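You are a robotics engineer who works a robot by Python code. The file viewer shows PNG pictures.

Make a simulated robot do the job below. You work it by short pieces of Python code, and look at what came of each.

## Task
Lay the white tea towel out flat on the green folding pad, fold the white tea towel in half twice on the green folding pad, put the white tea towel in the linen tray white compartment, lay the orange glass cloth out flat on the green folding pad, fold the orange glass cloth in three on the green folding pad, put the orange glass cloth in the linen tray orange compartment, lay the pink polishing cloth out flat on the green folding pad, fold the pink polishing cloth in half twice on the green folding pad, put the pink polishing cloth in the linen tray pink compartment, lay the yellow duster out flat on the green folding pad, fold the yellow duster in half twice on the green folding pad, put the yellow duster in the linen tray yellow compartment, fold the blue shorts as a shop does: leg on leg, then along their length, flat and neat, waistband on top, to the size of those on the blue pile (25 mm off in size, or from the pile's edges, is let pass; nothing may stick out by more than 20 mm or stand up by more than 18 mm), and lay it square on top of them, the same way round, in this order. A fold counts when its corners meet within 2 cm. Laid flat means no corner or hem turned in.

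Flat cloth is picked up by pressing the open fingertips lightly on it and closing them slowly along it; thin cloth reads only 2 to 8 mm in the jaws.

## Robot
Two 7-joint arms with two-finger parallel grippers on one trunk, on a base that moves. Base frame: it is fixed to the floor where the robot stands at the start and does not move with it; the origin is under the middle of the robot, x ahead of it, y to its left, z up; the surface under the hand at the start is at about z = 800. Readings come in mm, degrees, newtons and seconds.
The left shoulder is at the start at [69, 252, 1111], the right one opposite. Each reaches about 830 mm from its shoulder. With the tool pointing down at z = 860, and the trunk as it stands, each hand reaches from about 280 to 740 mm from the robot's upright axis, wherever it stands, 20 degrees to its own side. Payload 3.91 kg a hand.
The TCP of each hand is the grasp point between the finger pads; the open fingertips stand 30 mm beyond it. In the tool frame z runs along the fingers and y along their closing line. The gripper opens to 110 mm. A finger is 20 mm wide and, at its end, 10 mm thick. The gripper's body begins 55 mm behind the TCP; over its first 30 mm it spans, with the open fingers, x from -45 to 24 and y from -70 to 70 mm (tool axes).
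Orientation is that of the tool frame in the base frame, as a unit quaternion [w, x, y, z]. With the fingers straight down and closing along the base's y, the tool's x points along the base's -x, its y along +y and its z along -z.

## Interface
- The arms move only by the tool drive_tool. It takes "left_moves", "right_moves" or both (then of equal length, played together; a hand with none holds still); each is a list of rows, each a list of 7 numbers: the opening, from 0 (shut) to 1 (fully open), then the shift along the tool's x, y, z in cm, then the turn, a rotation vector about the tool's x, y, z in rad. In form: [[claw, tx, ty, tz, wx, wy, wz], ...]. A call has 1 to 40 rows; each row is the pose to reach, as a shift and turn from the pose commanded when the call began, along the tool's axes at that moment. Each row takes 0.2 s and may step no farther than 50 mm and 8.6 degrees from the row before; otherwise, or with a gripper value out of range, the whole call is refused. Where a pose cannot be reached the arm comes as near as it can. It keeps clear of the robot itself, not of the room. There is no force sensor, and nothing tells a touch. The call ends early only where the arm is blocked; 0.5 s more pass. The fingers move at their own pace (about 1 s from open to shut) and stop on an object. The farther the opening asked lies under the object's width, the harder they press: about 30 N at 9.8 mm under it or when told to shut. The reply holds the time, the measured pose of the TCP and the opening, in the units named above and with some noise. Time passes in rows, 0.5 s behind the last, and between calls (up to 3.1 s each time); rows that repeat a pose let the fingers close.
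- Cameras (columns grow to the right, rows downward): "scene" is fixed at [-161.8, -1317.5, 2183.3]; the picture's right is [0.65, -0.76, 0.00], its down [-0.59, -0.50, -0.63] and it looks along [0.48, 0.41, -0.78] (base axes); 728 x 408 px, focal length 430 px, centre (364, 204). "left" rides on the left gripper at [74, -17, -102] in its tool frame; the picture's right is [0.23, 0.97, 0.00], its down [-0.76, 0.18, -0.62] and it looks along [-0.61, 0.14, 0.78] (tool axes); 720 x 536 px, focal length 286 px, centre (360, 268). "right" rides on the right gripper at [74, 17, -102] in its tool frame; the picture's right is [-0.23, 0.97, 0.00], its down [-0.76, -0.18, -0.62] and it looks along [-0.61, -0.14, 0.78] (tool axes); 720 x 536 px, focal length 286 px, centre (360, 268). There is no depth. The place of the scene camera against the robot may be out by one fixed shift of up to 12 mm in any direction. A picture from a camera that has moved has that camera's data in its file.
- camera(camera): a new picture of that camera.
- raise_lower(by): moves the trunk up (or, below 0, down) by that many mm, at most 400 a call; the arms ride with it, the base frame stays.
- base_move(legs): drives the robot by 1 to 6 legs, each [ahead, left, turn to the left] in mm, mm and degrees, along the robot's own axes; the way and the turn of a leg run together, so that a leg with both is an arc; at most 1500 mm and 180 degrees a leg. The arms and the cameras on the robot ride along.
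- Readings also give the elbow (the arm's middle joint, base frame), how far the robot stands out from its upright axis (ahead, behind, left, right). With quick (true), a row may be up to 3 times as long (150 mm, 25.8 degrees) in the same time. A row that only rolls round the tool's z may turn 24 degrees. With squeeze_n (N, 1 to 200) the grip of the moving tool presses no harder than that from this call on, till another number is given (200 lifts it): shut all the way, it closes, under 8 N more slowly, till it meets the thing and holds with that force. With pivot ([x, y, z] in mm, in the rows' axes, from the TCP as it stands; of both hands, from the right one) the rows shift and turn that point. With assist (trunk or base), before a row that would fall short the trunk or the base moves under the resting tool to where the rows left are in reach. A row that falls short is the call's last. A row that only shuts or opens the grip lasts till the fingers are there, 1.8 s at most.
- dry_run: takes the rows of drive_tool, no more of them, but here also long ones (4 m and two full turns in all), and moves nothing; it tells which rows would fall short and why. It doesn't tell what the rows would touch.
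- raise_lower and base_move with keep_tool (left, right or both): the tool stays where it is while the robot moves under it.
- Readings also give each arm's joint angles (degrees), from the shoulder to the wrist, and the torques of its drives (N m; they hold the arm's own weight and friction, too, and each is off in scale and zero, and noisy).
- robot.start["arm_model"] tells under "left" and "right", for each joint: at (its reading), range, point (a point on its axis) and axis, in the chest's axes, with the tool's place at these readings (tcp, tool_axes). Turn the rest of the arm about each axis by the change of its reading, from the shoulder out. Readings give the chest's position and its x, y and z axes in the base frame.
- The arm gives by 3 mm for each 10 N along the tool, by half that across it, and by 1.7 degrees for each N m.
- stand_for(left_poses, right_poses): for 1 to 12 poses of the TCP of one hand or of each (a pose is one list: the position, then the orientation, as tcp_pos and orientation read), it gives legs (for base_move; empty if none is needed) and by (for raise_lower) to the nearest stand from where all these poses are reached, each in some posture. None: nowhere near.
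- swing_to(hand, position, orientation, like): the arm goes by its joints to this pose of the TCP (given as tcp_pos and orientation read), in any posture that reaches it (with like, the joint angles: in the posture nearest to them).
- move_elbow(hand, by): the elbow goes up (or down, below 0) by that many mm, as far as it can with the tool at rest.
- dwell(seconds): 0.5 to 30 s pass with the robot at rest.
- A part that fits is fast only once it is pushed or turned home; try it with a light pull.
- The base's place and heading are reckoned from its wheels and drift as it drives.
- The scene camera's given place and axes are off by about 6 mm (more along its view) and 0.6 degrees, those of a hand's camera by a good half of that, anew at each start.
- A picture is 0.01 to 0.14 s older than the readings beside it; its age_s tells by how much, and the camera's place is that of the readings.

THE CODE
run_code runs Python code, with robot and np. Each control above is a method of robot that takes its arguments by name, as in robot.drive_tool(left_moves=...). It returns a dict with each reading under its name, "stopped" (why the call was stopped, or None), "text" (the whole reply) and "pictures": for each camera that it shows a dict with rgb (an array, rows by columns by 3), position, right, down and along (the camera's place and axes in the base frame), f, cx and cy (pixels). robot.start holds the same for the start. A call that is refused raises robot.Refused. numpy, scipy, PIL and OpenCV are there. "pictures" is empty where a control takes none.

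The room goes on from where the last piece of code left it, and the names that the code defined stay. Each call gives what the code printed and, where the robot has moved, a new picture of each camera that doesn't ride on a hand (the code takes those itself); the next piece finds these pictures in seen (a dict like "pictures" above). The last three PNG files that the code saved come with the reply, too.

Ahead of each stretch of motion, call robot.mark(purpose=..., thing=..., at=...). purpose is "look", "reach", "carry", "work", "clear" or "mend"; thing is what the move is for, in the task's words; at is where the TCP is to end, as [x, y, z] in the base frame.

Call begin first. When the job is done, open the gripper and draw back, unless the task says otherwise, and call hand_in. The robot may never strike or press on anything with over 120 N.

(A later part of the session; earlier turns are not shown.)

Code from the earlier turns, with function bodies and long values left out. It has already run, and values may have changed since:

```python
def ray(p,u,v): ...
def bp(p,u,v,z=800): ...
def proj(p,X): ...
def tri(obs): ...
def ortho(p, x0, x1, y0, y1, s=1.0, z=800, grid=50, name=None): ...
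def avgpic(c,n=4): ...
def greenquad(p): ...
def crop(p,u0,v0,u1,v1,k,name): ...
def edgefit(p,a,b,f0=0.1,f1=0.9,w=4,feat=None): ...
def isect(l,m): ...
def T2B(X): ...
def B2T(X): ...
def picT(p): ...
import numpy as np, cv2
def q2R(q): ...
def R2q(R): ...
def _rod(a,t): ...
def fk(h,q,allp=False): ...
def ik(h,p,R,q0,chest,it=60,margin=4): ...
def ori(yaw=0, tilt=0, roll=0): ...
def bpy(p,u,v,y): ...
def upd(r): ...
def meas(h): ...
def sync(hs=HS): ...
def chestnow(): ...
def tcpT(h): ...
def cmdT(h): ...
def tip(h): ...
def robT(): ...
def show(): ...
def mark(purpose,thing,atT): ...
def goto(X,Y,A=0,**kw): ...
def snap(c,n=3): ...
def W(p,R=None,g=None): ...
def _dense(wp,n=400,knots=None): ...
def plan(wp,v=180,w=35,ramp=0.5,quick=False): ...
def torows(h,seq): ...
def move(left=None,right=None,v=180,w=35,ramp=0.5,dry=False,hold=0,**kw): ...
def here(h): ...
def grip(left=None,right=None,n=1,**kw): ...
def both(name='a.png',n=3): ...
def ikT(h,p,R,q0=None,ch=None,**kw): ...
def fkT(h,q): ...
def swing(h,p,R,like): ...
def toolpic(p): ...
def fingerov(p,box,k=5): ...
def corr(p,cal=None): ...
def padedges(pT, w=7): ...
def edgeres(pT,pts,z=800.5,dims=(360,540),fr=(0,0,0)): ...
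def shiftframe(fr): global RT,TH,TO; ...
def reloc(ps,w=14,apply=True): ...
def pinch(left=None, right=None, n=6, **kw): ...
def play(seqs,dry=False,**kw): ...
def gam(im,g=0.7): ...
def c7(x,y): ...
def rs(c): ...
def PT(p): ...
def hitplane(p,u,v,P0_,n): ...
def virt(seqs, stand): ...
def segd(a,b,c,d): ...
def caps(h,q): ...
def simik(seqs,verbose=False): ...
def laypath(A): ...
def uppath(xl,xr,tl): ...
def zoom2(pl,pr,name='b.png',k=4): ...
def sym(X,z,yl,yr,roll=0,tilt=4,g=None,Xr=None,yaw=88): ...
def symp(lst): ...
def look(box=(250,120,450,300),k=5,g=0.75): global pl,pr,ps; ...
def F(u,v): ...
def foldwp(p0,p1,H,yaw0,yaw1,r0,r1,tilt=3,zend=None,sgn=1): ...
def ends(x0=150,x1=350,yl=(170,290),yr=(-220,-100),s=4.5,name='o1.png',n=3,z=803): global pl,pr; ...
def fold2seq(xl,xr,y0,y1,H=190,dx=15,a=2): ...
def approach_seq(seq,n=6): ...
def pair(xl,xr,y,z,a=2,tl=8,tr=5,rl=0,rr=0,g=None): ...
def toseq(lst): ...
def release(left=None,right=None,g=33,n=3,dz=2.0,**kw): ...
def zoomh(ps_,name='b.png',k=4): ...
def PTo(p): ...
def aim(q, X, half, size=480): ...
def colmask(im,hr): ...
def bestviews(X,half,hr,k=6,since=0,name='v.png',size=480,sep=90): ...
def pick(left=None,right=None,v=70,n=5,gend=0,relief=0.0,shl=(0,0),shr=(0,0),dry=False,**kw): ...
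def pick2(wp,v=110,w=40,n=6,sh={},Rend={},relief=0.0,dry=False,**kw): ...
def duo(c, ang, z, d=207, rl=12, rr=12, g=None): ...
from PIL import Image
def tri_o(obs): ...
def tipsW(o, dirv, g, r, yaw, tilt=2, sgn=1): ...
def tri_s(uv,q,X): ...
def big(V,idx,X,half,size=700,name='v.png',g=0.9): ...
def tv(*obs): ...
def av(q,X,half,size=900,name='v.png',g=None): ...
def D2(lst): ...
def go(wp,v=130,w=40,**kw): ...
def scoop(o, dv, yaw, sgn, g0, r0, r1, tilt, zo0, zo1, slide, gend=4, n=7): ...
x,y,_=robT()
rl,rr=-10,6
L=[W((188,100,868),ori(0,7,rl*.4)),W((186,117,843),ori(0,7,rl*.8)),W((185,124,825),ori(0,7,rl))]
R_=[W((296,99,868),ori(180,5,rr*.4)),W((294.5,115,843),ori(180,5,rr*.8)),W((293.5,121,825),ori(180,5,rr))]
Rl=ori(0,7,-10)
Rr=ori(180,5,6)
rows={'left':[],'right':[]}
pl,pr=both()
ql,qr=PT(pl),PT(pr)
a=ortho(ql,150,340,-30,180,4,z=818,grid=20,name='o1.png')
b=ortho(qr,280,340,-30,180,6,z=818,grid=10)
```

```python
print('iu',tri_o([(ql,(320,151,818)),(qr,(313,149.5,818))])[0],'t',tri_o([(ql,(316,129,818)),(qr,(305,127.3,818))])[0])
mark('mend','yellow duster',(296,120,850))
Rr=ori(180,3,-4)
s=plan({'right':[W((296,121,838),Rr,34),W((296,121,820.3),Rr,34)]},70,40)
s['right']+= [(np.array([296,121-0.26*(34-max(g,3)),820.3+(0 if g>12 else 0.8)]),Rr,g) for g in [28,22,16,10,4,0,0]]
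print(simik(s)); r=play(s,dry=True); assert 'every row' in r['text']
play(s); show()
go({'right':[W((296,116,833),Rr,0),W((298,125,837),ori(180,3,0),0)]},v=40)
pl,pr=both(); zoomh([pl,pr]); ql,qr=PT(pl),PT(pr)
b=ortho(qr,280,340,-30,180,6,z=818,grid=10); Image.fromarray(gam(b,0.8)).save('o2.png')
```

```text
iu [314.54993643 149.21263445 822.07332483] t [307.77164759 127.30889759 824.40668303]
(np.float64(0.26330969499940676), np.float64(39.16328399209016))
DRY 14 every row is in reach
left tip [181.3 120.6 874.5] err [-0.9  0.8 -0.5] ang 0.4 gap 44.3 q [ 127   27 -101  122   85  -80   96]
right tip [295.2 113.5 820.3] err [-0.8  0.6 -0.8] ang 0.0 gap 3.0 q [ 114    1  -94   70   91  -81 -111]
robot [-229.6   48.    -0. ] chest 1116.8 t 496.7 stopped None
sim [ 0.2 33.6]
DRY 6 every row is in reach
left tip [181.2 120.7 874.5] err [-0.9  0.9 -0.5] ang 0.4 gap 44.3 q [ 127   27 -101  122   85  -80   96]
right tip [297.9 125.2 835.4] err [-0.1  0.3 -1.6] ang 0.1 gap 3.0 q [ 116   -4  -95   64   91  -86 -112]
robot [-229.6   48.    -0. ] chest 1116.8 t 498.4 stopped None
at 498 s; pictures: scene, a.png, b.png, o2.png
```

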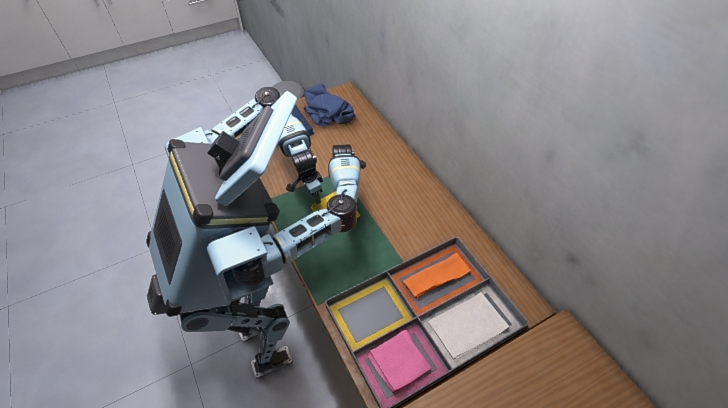

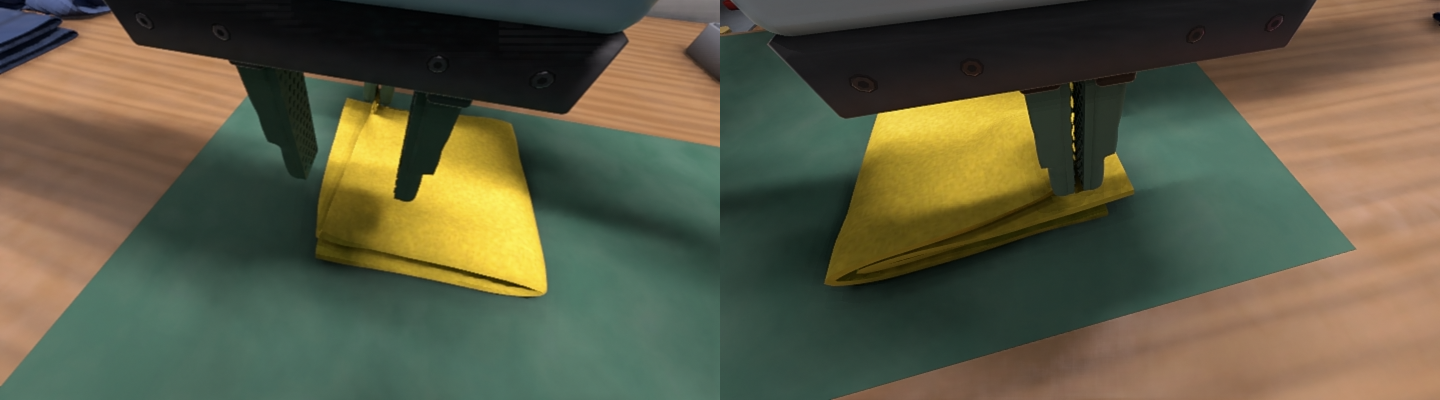

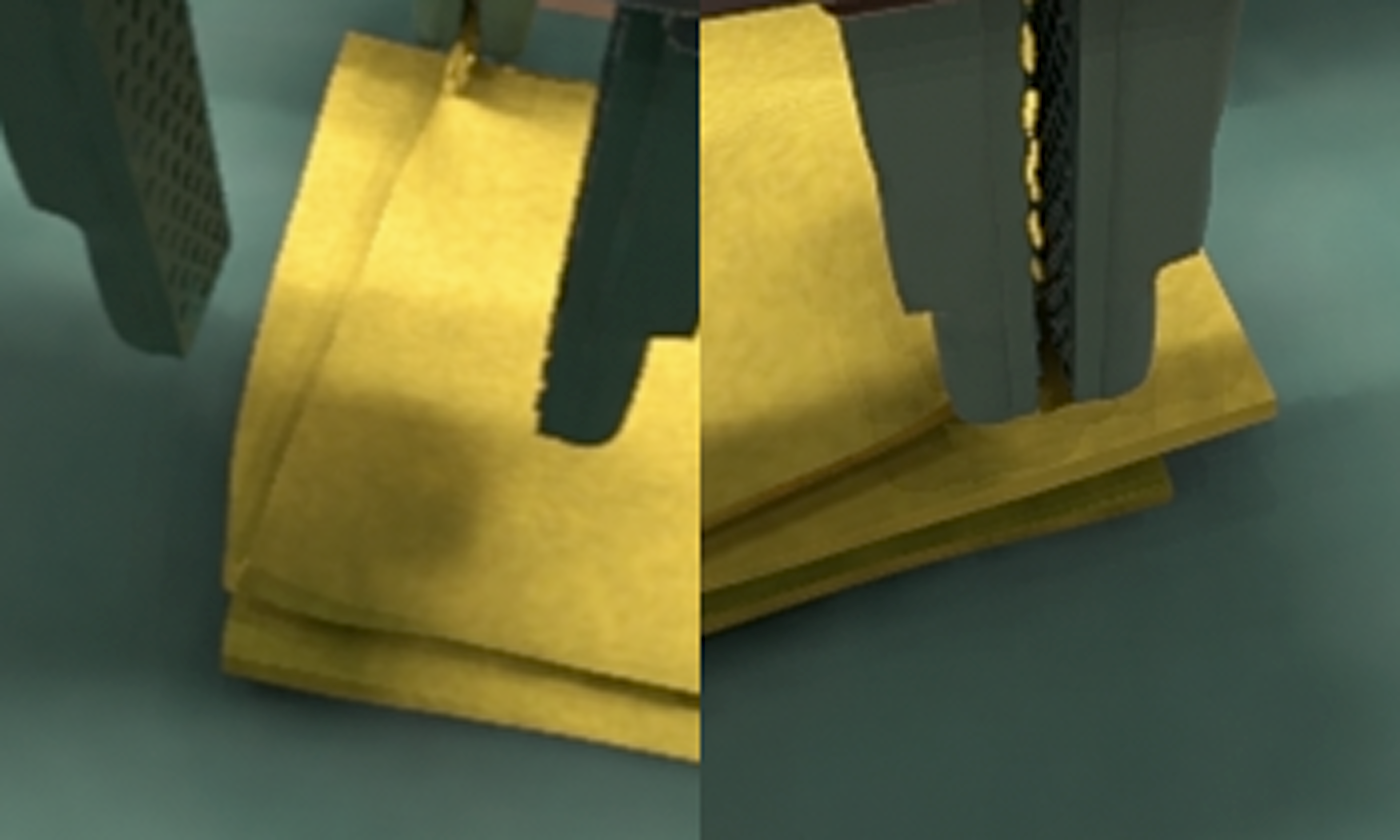

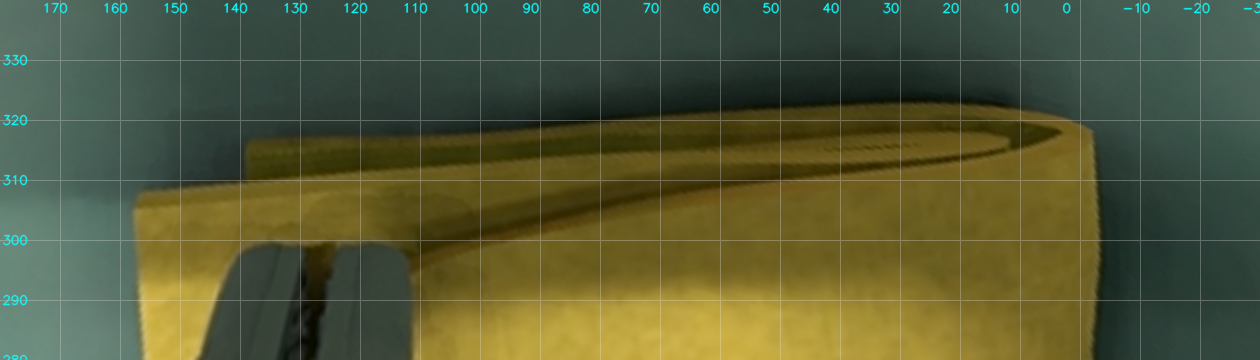

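```python
a=ortho(ql,150,340,-30,180,4,z=820,grid=20,name='o1.png')
mark('mend','yellow duster',(215,149,843))
Rl=ori(0,19,-8)
wp={'left':[W((205,142,850),ori(0,15,-5),10),W((214,149,828),Rl,0),W((215,149,812),Rl,0)]}
s=plan(wp,90,40); print(simik(s)); r=play(s,dry=True)
```

```text
(np.float64(0.14287273213628246), np.float64(31.038791718375194))
DRY 8 every row is in reach
at 498 s; pictures: scene, o1.png
```

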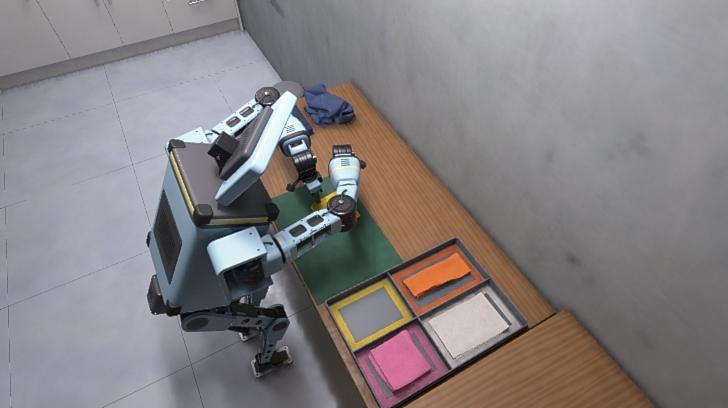

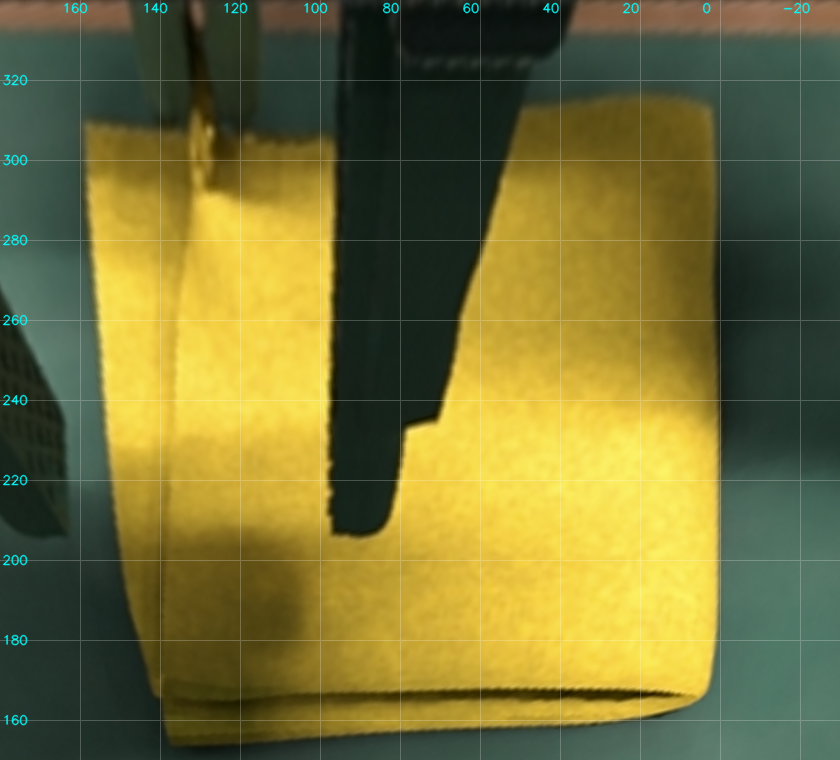

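```python
wp={'left':[W((205,140,850),ori(0,15,-5),8),W((214,146,828),Rl,0),W((215,146,809),Rl,0)]}
go(wp,v=90)
mark('mend','yellow duster',(298,136,862))
go({'right':[W((298,129,842),ori(180,3,0),0),W((298,137,836),ori(180,3,2),0)]},v=30)
pl,pr=both(); zoomh([pl,pr]); ql,qr=PT(pl),PT(pr)
b=ortho(qr,280,340,-30,180,6,z=818,grid=10); Image.fromarray(gam(b,0.8)).save('o2.png')
```

```text
sim [ 0.1 31. ]
DRY 8 every row is in reach
left tip [215.2 147.  809.2] err [0.1 1.  0.1] ang 0.2 gap 0.1 q [ 119   36 -108  127   58  -69   97]
right tip [297.5 125.3 835.7] err [-0.6  0.3 -1.3] ang 0.1 gap 3.0 q [ 116   -4  -95   64   91  -86 -112]
robot [-229.6   48.    -0. ] chest 1117.1 t 500.3 stopped None
sim [ 0.2 36.5]
DRY 6 every row is in reach
left tip [215.2 147.  809.1] err [0.1 1.  0.1] ang 0.3 gap 0.1 q [ 119   36 -108  127   58  -69   97]
right tip [296.2 137.6 835.5] err [-1.9  0.5 -0.5] ang 0.1 gap 3.0 q [ 116   -8  -95   60   91  -87 -112]
robot [-229.6   48.    -0. ] chest 1117.0 t 501.8 stopped None
at 502 s; pictures: scene, a.png, b.png, o2.png
```

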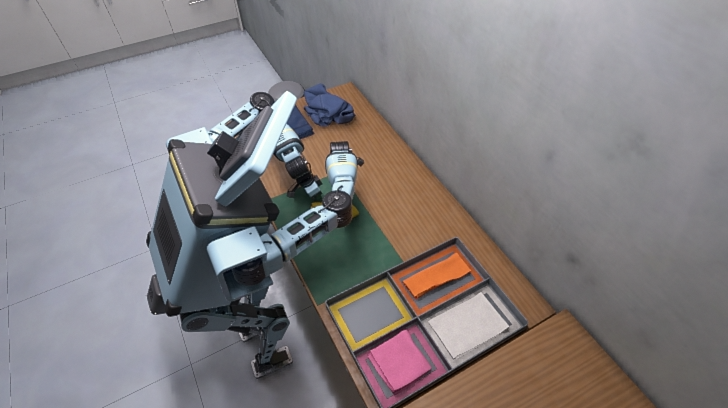

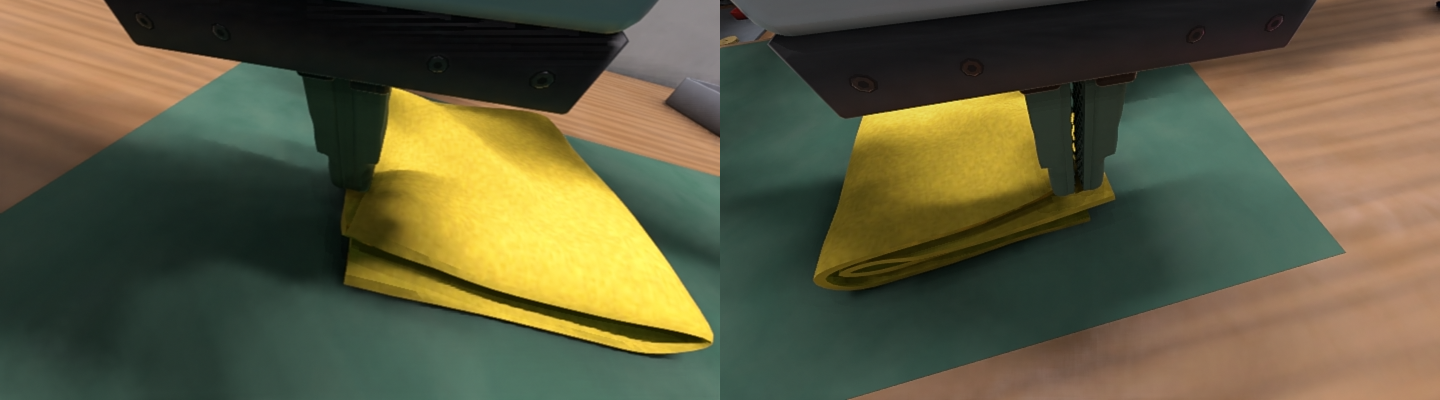

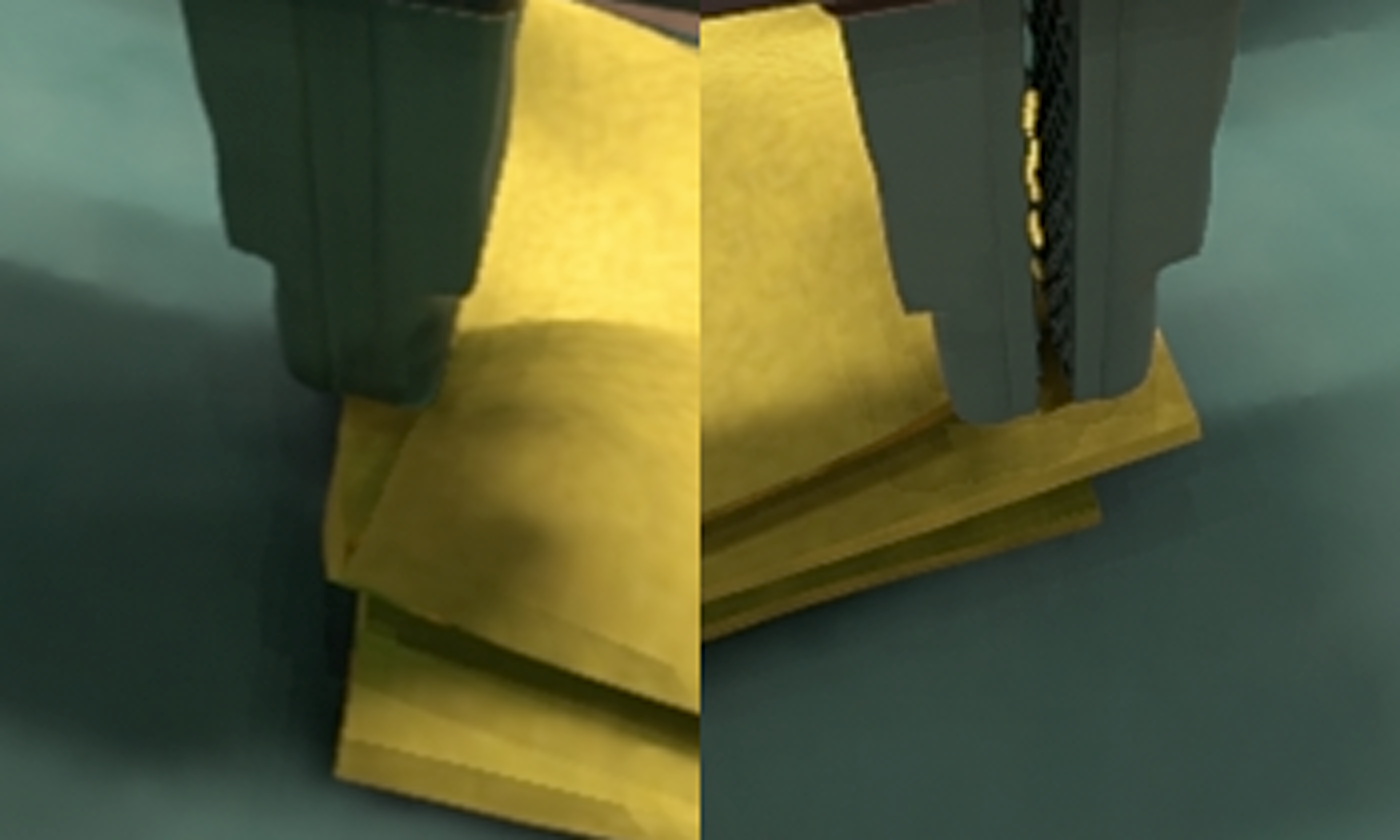

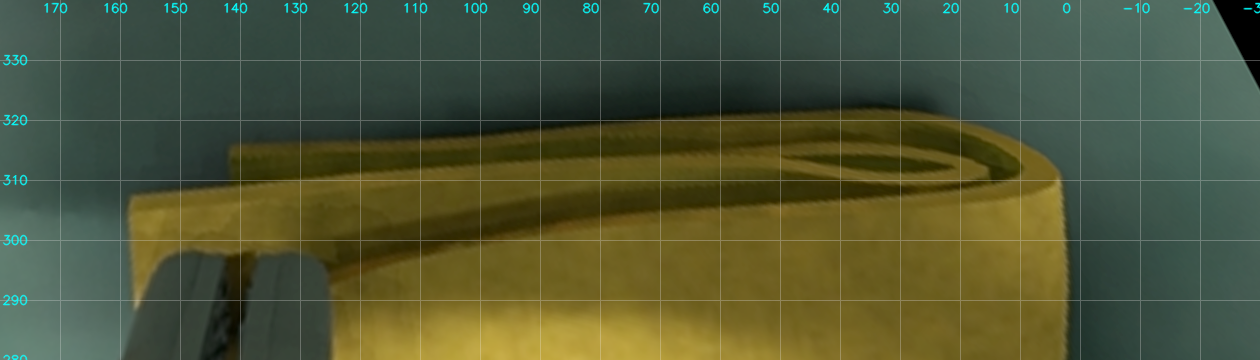

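```python
Rr=ori(180,3,2)
go({'right':[W((298.5,136,829),Rr,0)]},v=30)
mark('clear','yellow duster',(240,110,905))
release(None,(0,9))
go({'left':[W((213,146,832),Rl,10),W((180,115,875),ori(0,7,0),50)],'right':[W((298,145,847),Rr,36),W((296,115,875),ori(180,5,0),50)]},v=110)
pl,pr=both(); zoomh([pl,pr]); ql,qr=PT(pl),PT(pr)
a=ortho(ql,140,340,-30,180,4,z=820,grid=20,name='o1.png'); b=ortho(qr,280,340,-30,180,6,z=820,grid=10)
Image.fromarray(gam(b,0.8)).save('o2.png'); print(ql['position'],qr['position'])
```

```text
sim [ 0.  35.4]
DRY 3 every row is in reach
left tip [215.2 147.  809.1] err [0.1 1.  0.1] ang 0.3 gap 0.1 q [ 119   36 -108  127   58  -69   97]
right tip [298.5 137.7 828.6] err [-0.   1.7 -0.4] ang 0.1 gap 3.0 q [ 115   -8  -95   59   91  -87 -112]
robot [-229.6   48.    -0. ] chest 1117.0 t 502.7 stopped None
sim [ 0.3 30.2]
DRY 7 every row is in reach
left tip [180.  114.8 875. ] err [ 0.1 -0.1  0. ] ang 0.2 gap 50.0 q [ 127   26 -101  122   85  -81   96]
right tip [295.6 115.  875. ] err [-0.4  0.1  0. ] ang 0.1 gap 50.2 q [ 119   -2  -92   65   95  -90 -112]
robot [-229.6   48.    -0. ] chest 1117.9 t 505.9 stopped None
[ 89.99560394  95.18303197 997.16684348] [ 381.58131684  102.19776912 1000.10670317]
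at 506 s; pictures: scene, b.png, o1.png, o2.png
```

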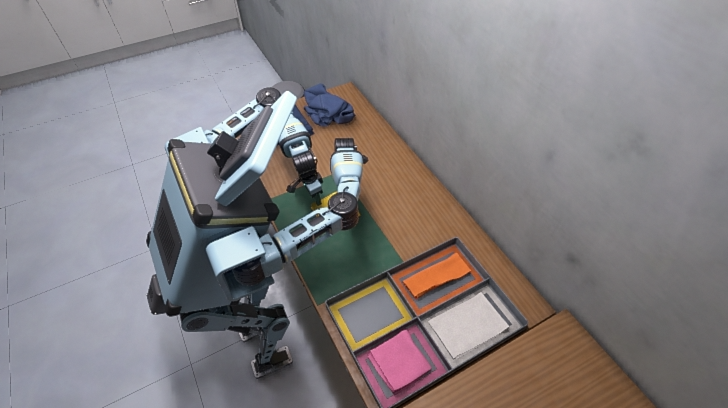

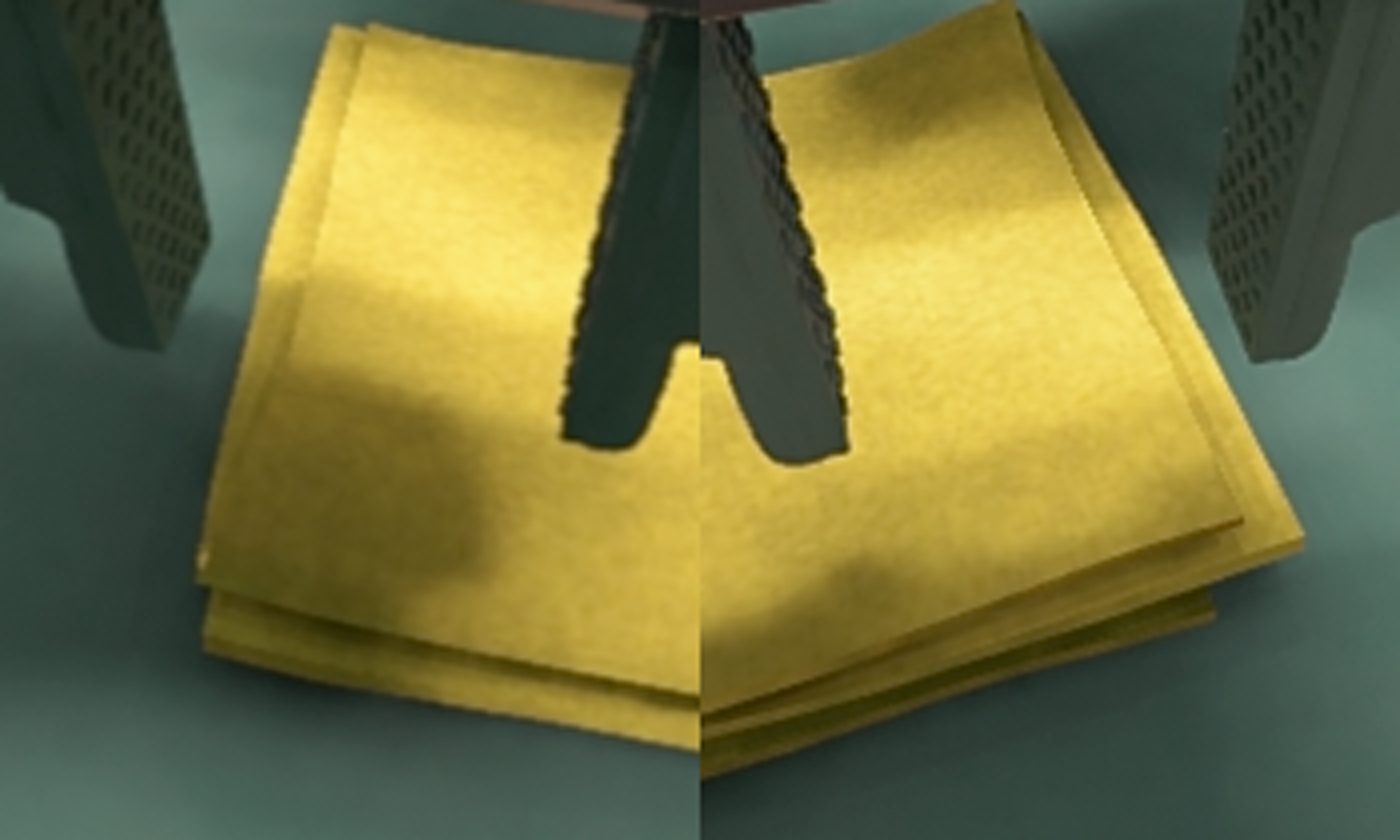

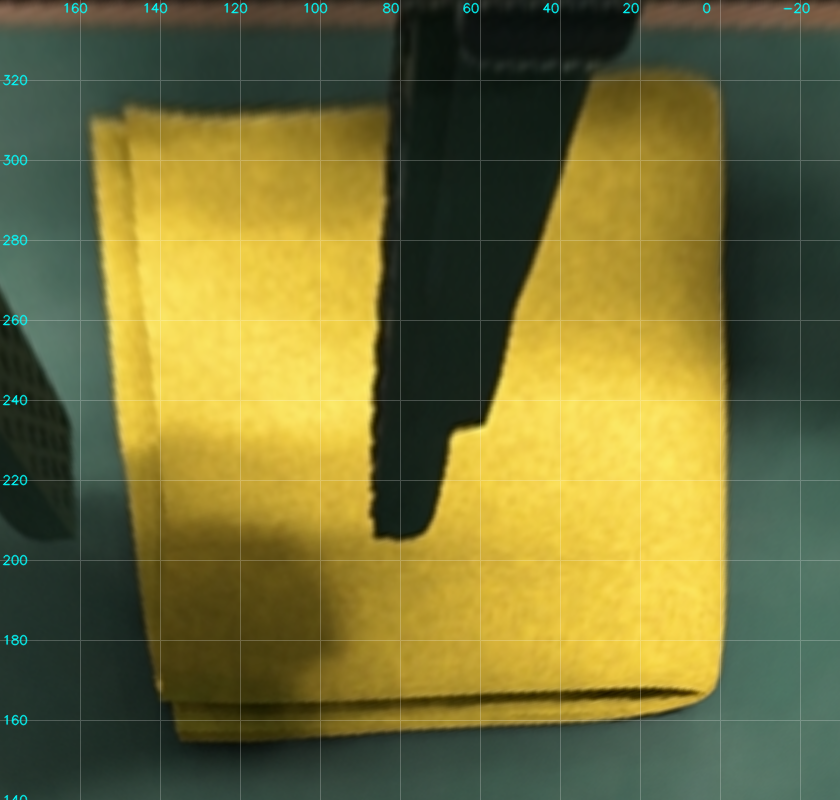

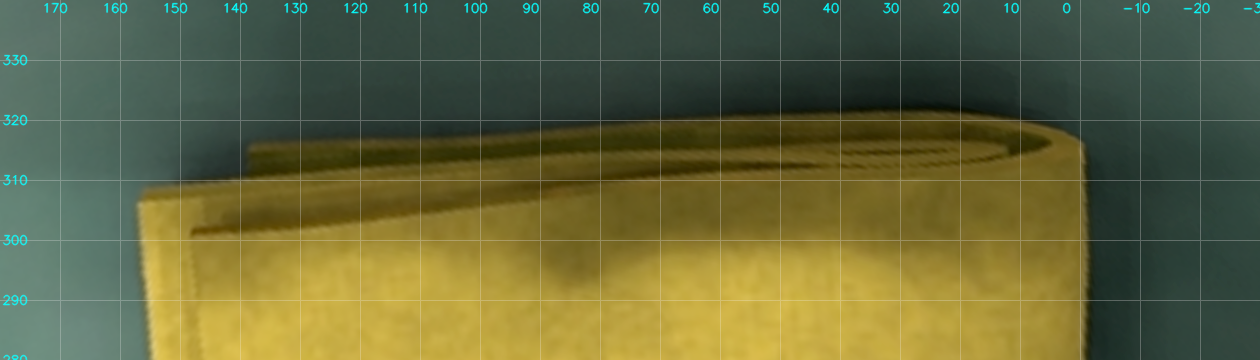

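```python
rl=scoop((187,-8),(0,1),0,1,56,9,21,7,802.2,806.5,8,gend=9,n=7)
rr=scoop((297,-8),(0,1),180,-1,56,9,21,5,802.2,806.5,8,gend=9,n=7)
mark('reach','yellow duster',(242,30,838))
s=plan({'left':[W((186,40,862),ori(0,7,5),56),W(rl[0][0]+[0,-2,28],rl[0][1],56),W(*rl[0])],'right':[W((297,40,862),ori(180,5,-5),56),W(rr[0][0]+[0,-2,28],rr[0][1],56),W(*rr[0])]},110,40)
s={'left':s['left']+rl[1:],'right':s['right']+rr[1:]}
print(simik(s)); r=play(s,dry=True); assert 'every row' in r['text']
play(s); show()
pl,pr=both(); zoomh([pl,pr])
```

```text
(np.float64(0.2680443829468661), np.float64(29.941924002476668))
DRY 18 every row is in reach
left tip [186.6  33.9 811. ] err [-0.5 -1.1  2.9] ang 0.3 gap 9.1 q [ 123   -5 -109   94   88  -92   99]
right tip [298.2  34.3 810.7] err [ 1.1 -0.9  2.6] ang 0.4 gap 12.0 q [ 107   23  -89   86   94  -69 -119]
robot [-229.6   48.    -0. ] chest 1117.6 t 510.0 stopped None
at 510 s; pictures: scene, a.png, b.png
```

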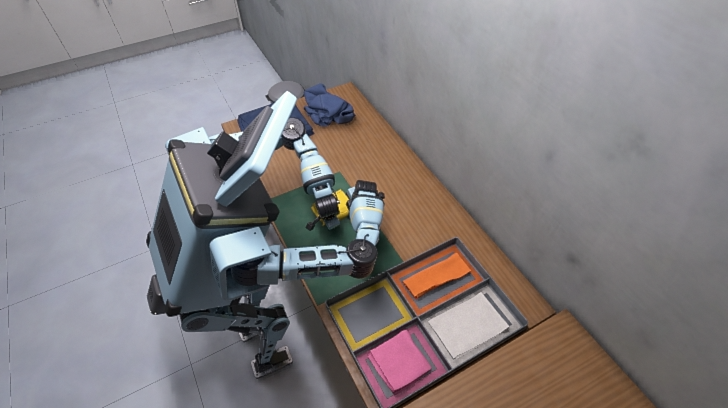

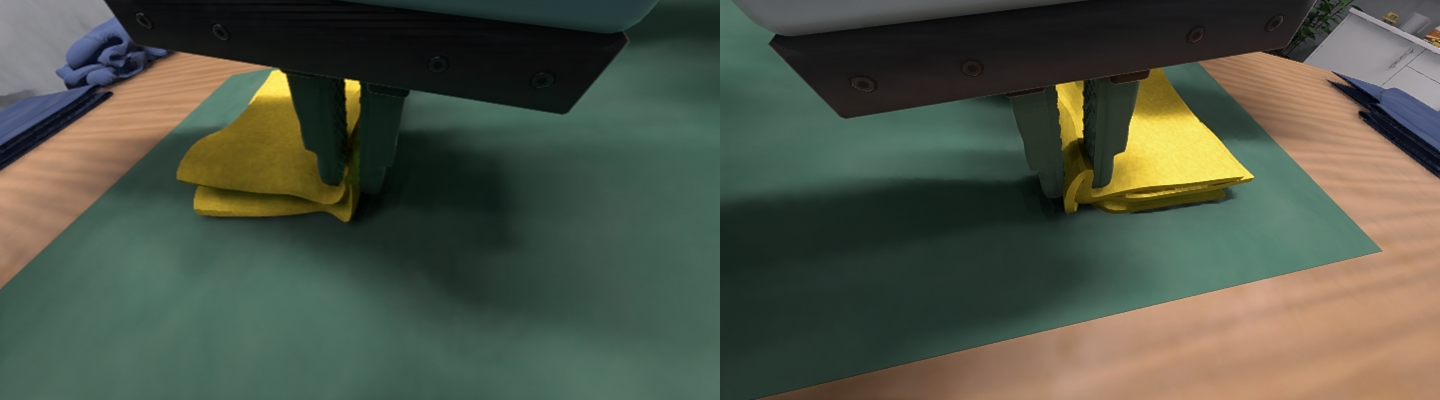

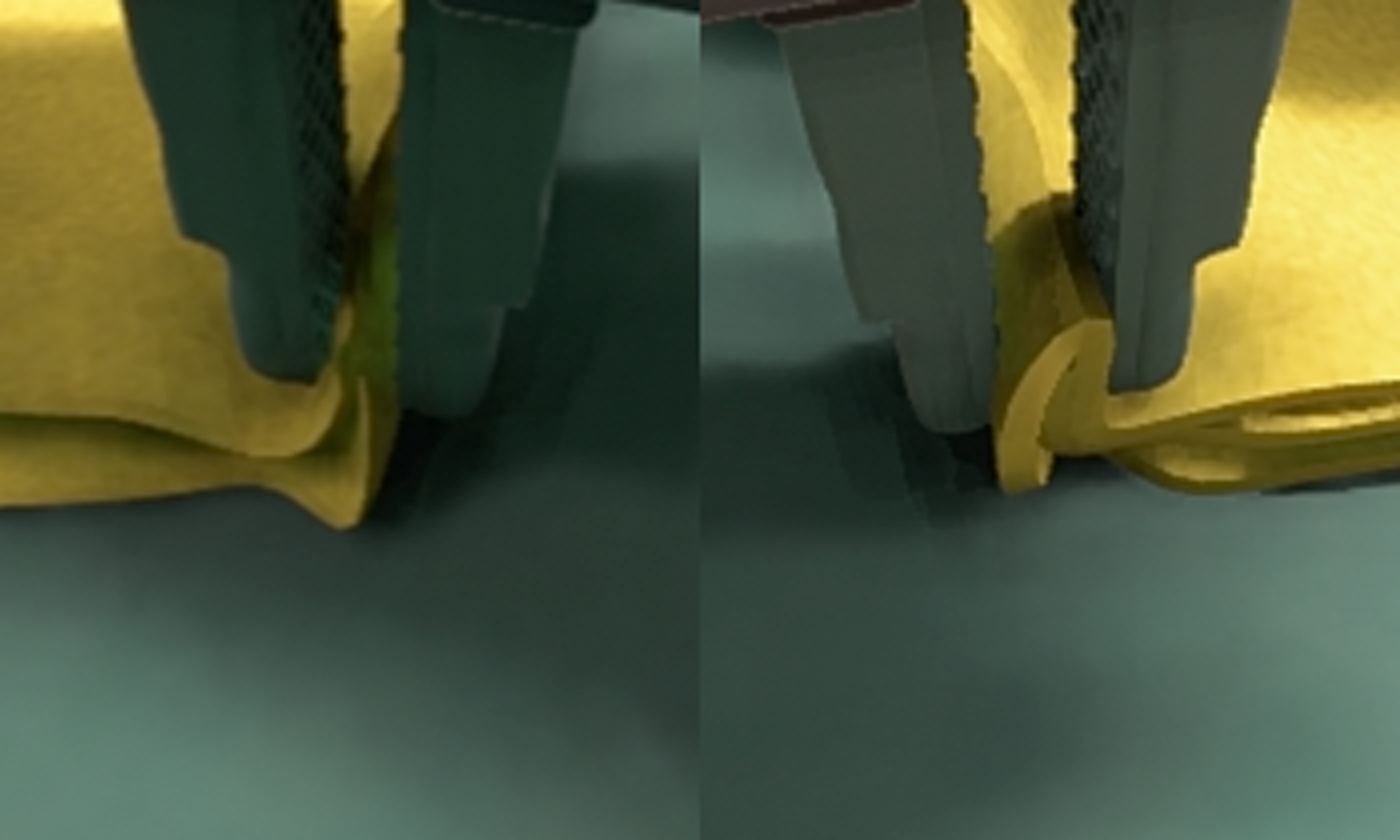

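```python
def pr2(cx,cy,z,th,roll,d=110.5,g=0,tl=7,tr=5):
    c,s_=np.cos(np.radians(th)),np.sin(np.radians(th))
    return (W((cx-c*d/2,cy-s_*d/2,z),ori(th,tl,roll),g),W((cx+c*d/2,cy+s_*d/2,z),ori(180+th,tr,-roll),g))
def DD(lst): return {'left':[a[0] for a in lst],'right':[a[1] for a in lst]}
mark('carry','yellow duster',(218,-388,1010))
wp=DD([pr2(242,42,848,0,19),pr2(243,52,912,-5,13),pr2(255,35,968,-45,10),pr2(268,5,980,-90,14)])
go(wp,v=130,w=42)
pl,pr=both()
goto(-280,-345,0); show()
pl,pr=both(); reloc([pl,pr]); show()
a=ortho(PT(pl),0,300,-500,-270,2.6,z=803,grid=20,name='o1.png')
```

```text
sim [ 0.3 30.1]
DRY 17 every row is in reach
left tip [267.9  59.9 979.4] err [-0.  -0.2 -0.6] ang 0.3 gap 8.8 q [133  20 -90 104  90 -83  -4]
right tip [268.6 -48.9 979.4] err [ 0.7  1.4 -0.6] ang 0.4 gap 9.7 q [134  34 -91 112  91 -85 -11]
robot [-229.6   48.    -0. ] chest 1113.4 t 513.9 stopped None
left tip [ 216.2 -344.5  978.9] err [0. 0. 0.] ang 0.0 gap 8.8 q [133  20 -90 105  90 -83  -4]
right tip [ 216.8 -455.3  979.4] err [0. 0. 0.] ang 0.0 gap 9.7 q [133  34 -91 112  91 -85 -10]
robot [-276.9 -353.    -0.4] chest 1114.6 t 518.9 stopped None
reloc [ 1.11 -6.39 -0.13] [[0, 1, 5, 0], [0, 0, 0, 2]] res 0.29
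left tip [ 215.9 -337.6  978.9] err [0. 0. 0.] ang 0.0 gap 8.8 q [133  20 -90 105  90 -83  -4]
right tip [ 216.7 -448.5  979.4] err [0. 0. 0.] ang 0.0 gap 9.7 q [133  34 -91 112  91 -85 -10]
robot [-2.772e+02 -3.473e+02 -3.000e-01] chest 1114.6 t 518.9 stopped None
at 519 s; pictures: scene, a.png, o1.png
```

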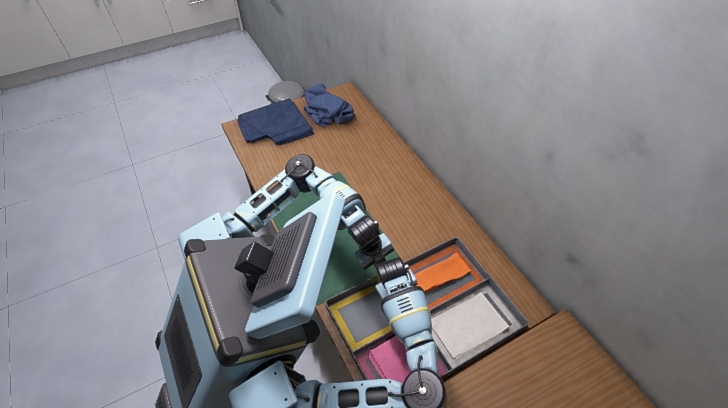

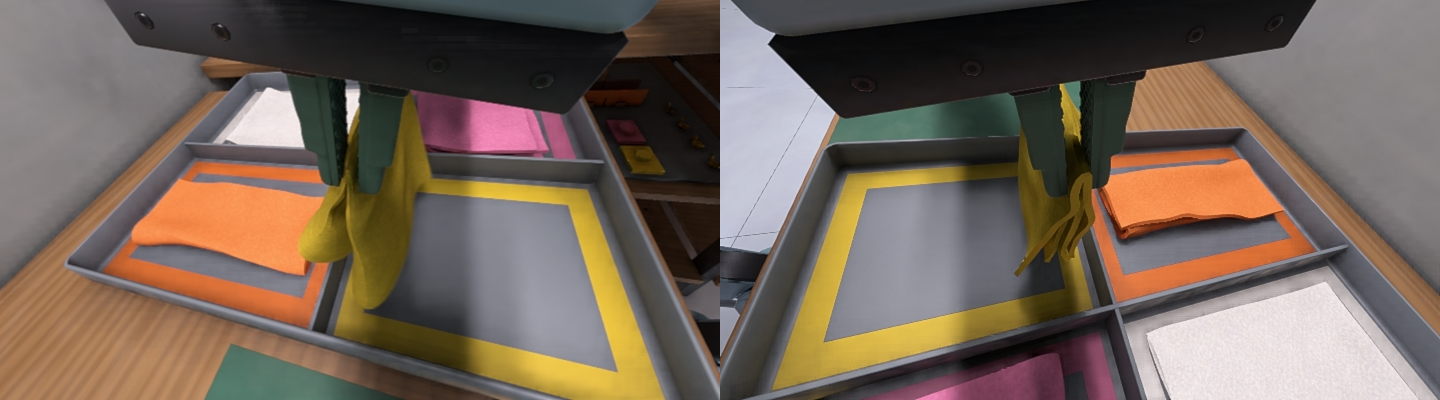

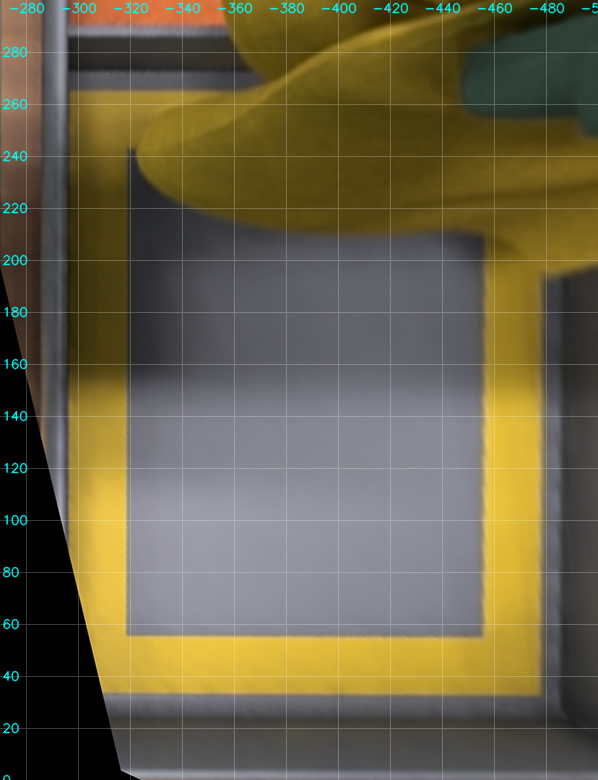

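```python
pr=snap('right',6); qr=PT(pr); pl=snap('left',6); ql=PT(pl)
im=np.ascontiguousarray(pr['rgb'][::-1,::-1]); im2=np.ascontiguousarray(pl['rgb'][::-1,::-1])
A=Image.fromarray(gam(im[270:430,270:400],0.7)).resize((130*5,160*5),Image.BICUBIC)
B=Image.fromarray(gam(im2[290:450,290:440],0.7)).resize((150*5,160*5),Image.BICUBIC)
Image.fromarray(np.hstack([np.array(B),np.array(A)])).save('c.png')
for (u,v) in [(298,411),(326,395),(352,395)]:
    uu=F(u,v); print([np.round(bp(qr,uu[0],uu[1],z),0) for z in (850,865,880)])
print(qr['position'])
```

```text
[array([ 195., -447.,  850.]), array([ 193., -453.,  865.]), array([ 192., -458.,  880.])]
[array([ 219., -439.,  850.]), array([ 216., -445.,  865.]), array([ 213., -450.,  880.])]
[array([ 242., -443.,  850.]), array([ 237., -448.,  865.]), array([ 233., -454.,  880.])]
[ 169.8192121  -532.45867477 1096.8015437 ]
at 519 s; pictures: c.png
```

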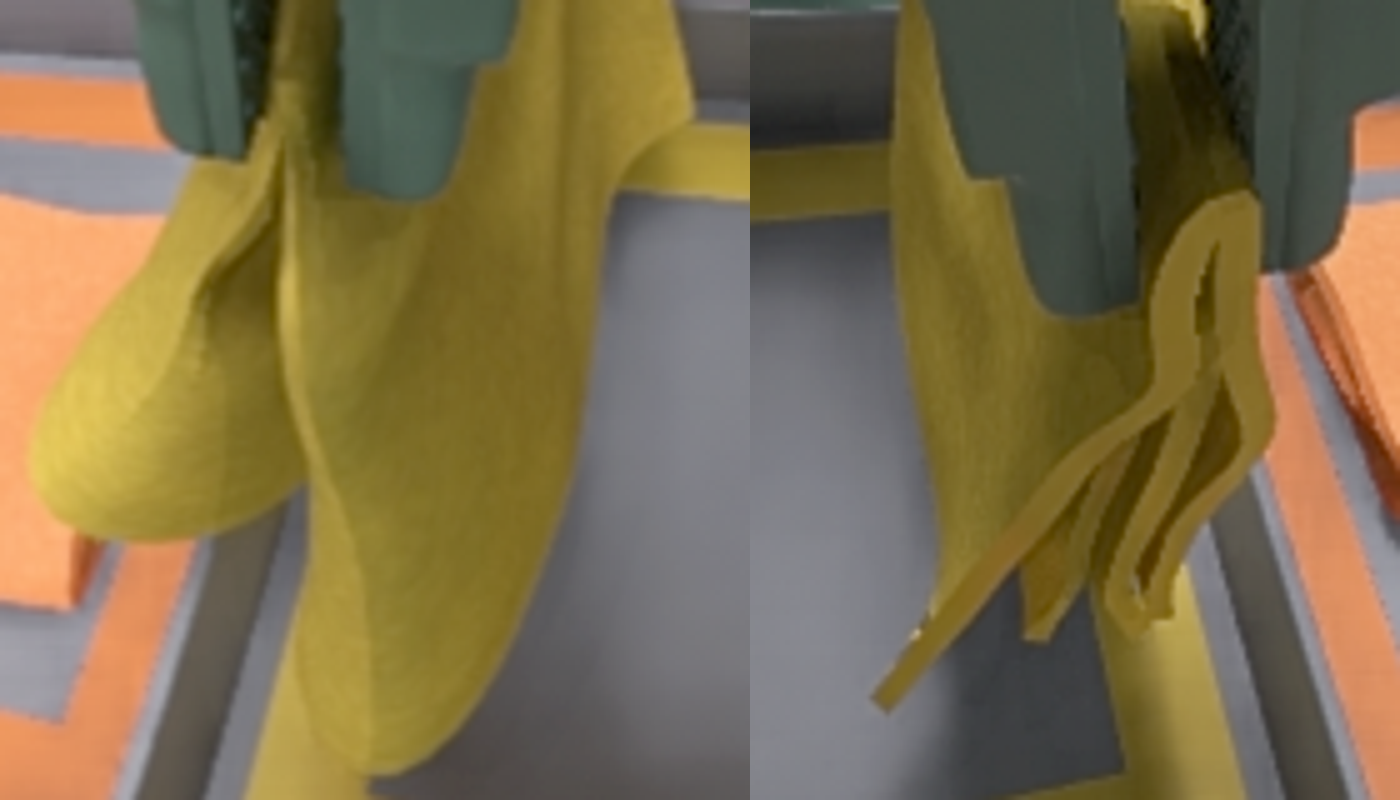

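```python
mark('carry','yellow duster',(205,-388,965))
go(DD([pr2(210,-388,960,-90,26),pr2(206,-388,938,-90,36)]),v=90)
pr=snap('right',6); qr=PT(pr); pl=snap('left',6); ql=PT(pl)
im=np.ascontiguousarray(pr['rgb'][::-1,::-1]); im2=np.ascontiguousarray(pl['rgb'][::-1,::-1])
A=Image.fromarray(gam(im[270:470,220:400],0.7)).resize((180*4,200*4),Image.BICUBIC)
B=Image.fromarray(gam(im2[290:490,290:490],0.7)).resize((200*4,200*4),Image.BICUBIC)
Image.fromarray(np.hstack([np.array(B),np.array(A)])).save('c.png')
a=ortho(qr,120,320,-500,-300,3.6,z=812,grid=20,name='o1.png'); print(qr['position'])
```

```text
sim [ 0.2 30.8]
DRY 6 every row is in reach
left tip [ 206.7 -334.7  938.2] err [ 0.8 -1.9  0.3] ang 0.5 gap 8.7 q [131  20 -99 123  60 -83  19]
right tip [ 205.6 -442.3  938.8] err [-0.4  0.9  0.8] ang 0.2 gap 9.2 q [130  35 -98 131  58 -83  12]
robot [-2.772e+02 -3.475e+02 -3.000e-01] chest 1114.6 t 520.7 stopped None
[ 118.29265575 -525.63318867 1030.20782498]
at 521 s; pictures: scene, c.png, o1.png
```

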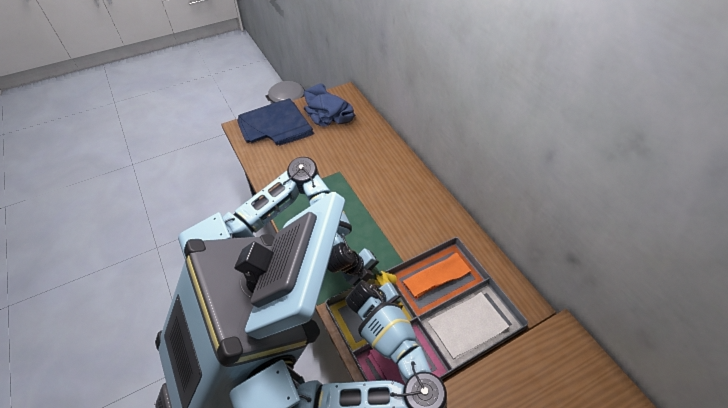

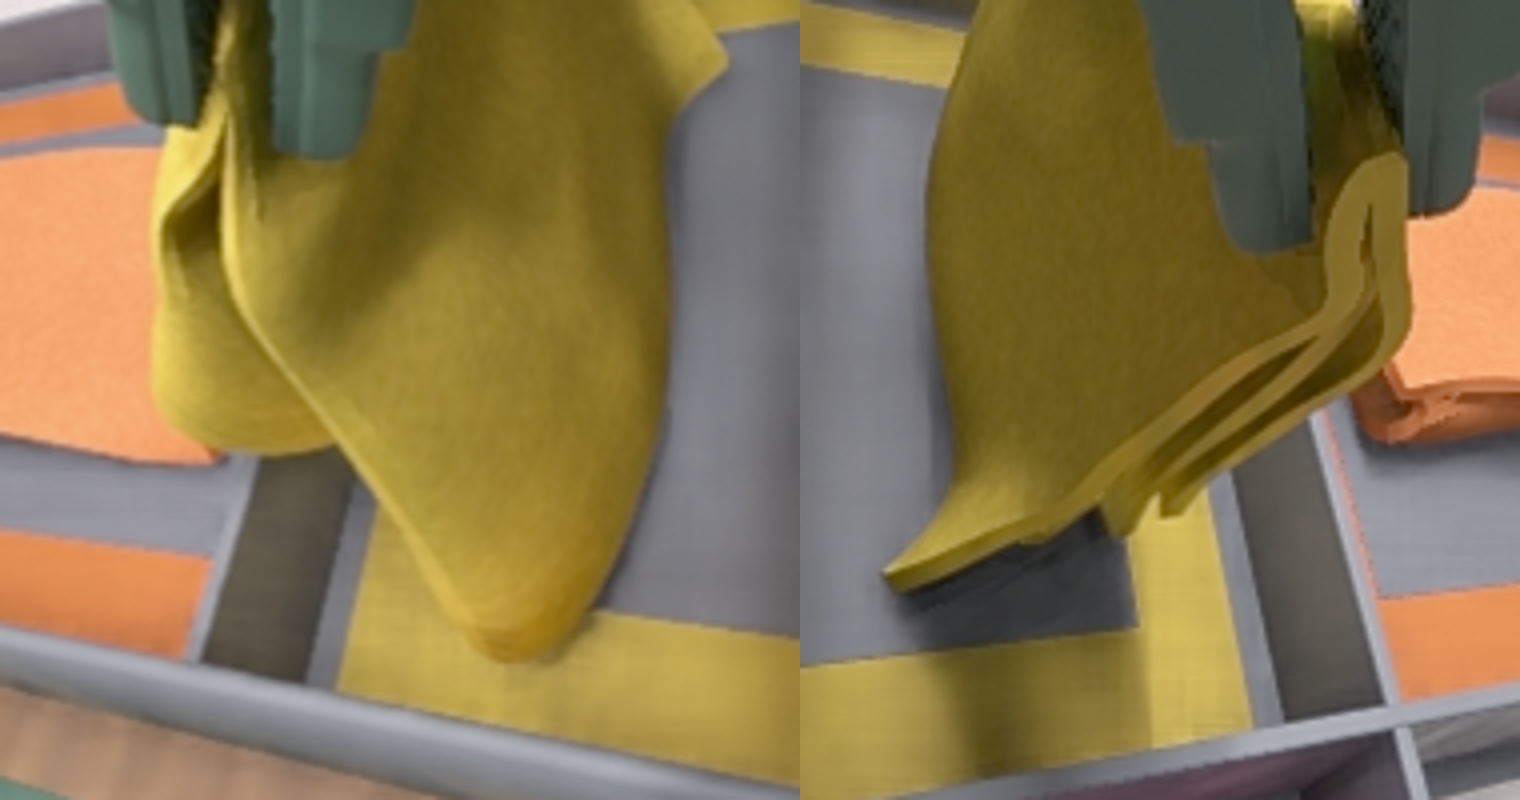

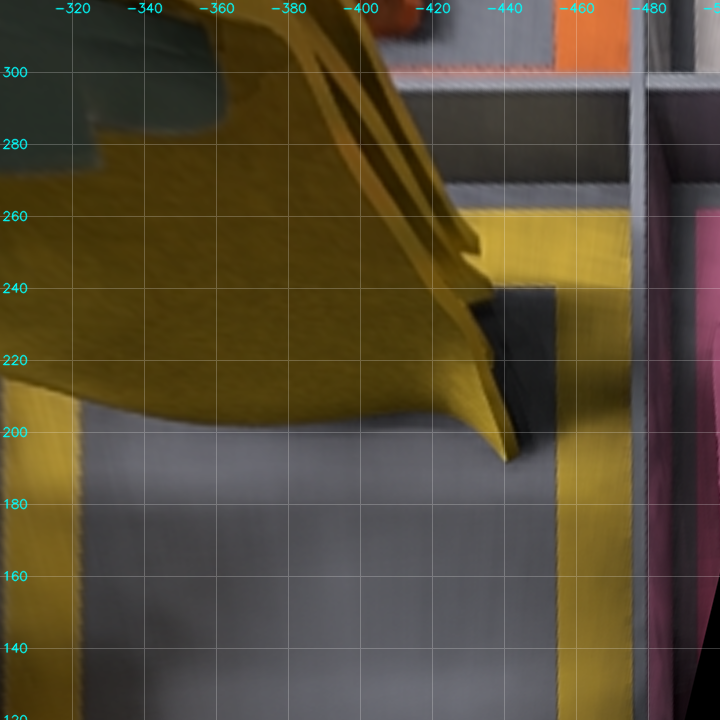

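```python
mark('carry','yellow duster',(178,-388,958))
go(DD([pr2(214,-388,956,-90,36),pr2(226,-388,964,-90,36)]),v=80)
go(DD([pr2(200,-388,948,-90,36),pr2(174,-388,928,-90,34)]),v=90)
def sidepics():
    global pr,pl,qr,ql
    pr=snap('right',5); qr=PT(pr); pl=snap('left',5); ql=PT(pl)
    im=np.ascontiguousarray(pr['rgb'][::-1,::-1]); im2=np.ascontiguousarray(pl['rgb'][::-1,::-1])
    A=Image.fromarray(gam(im[250:500,240:480],0.7)).resize((240*3,250*3),Image.BICUBIC)
    B=Image.fromarray(gam(im2[250:500,240:480],0.7)).resize((240*3,250*3),Image.BICUBIC)
    Image.fromarray(np.hstack([np.array(B),np.array(A)])).save('c.png')
sidepics()
a=ortho(qr,120,320,-500,-300,3.6,z=808,grid=20,name='o1.png'); print(qr['position'])
```

```text
sim [ 0.3 30.8]
DRY 5 every row is in reach
left tip [ 227.  -332.9  964.7] err [ 1.2 -0.1  0.8] ang 0.5 gap 8.7 q [134  21 -97 119  64 -81  14]
right tip [ 226.2 -443.2  964.2] err [0.3 0.  0.2] ang 0.2 gap 9.2 q [133  35 -97 127  63 -82   7]
robot [-2.772e+02 -3.475e+02 -3.000e-01] chest 1110.8 t 522.6 stopped None
sim [ 0.3 30.9]
DRY 7 every row is in reach
left tip [ 172.9 -333.7  928.8] err [-1.  -1.   0.9] ang 0.3 gap 8.7 q [132  19 -99 127  61 -85  24]
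right tip [ 174.1 -443.9  928.6] err [ 0.1 -0.7  0.6] ang 0.2 gap 9.2 q [130  35 -98 136  60 -85  16]
robot [-2.772e+02 -3.475e+02 -3.000e-01] chest 1112.8 t 524.5 stopped None
[  88.35330008 -526.08080821 1022.18392832]
at 525 s; pictures: scene, c.png, o1.png
```

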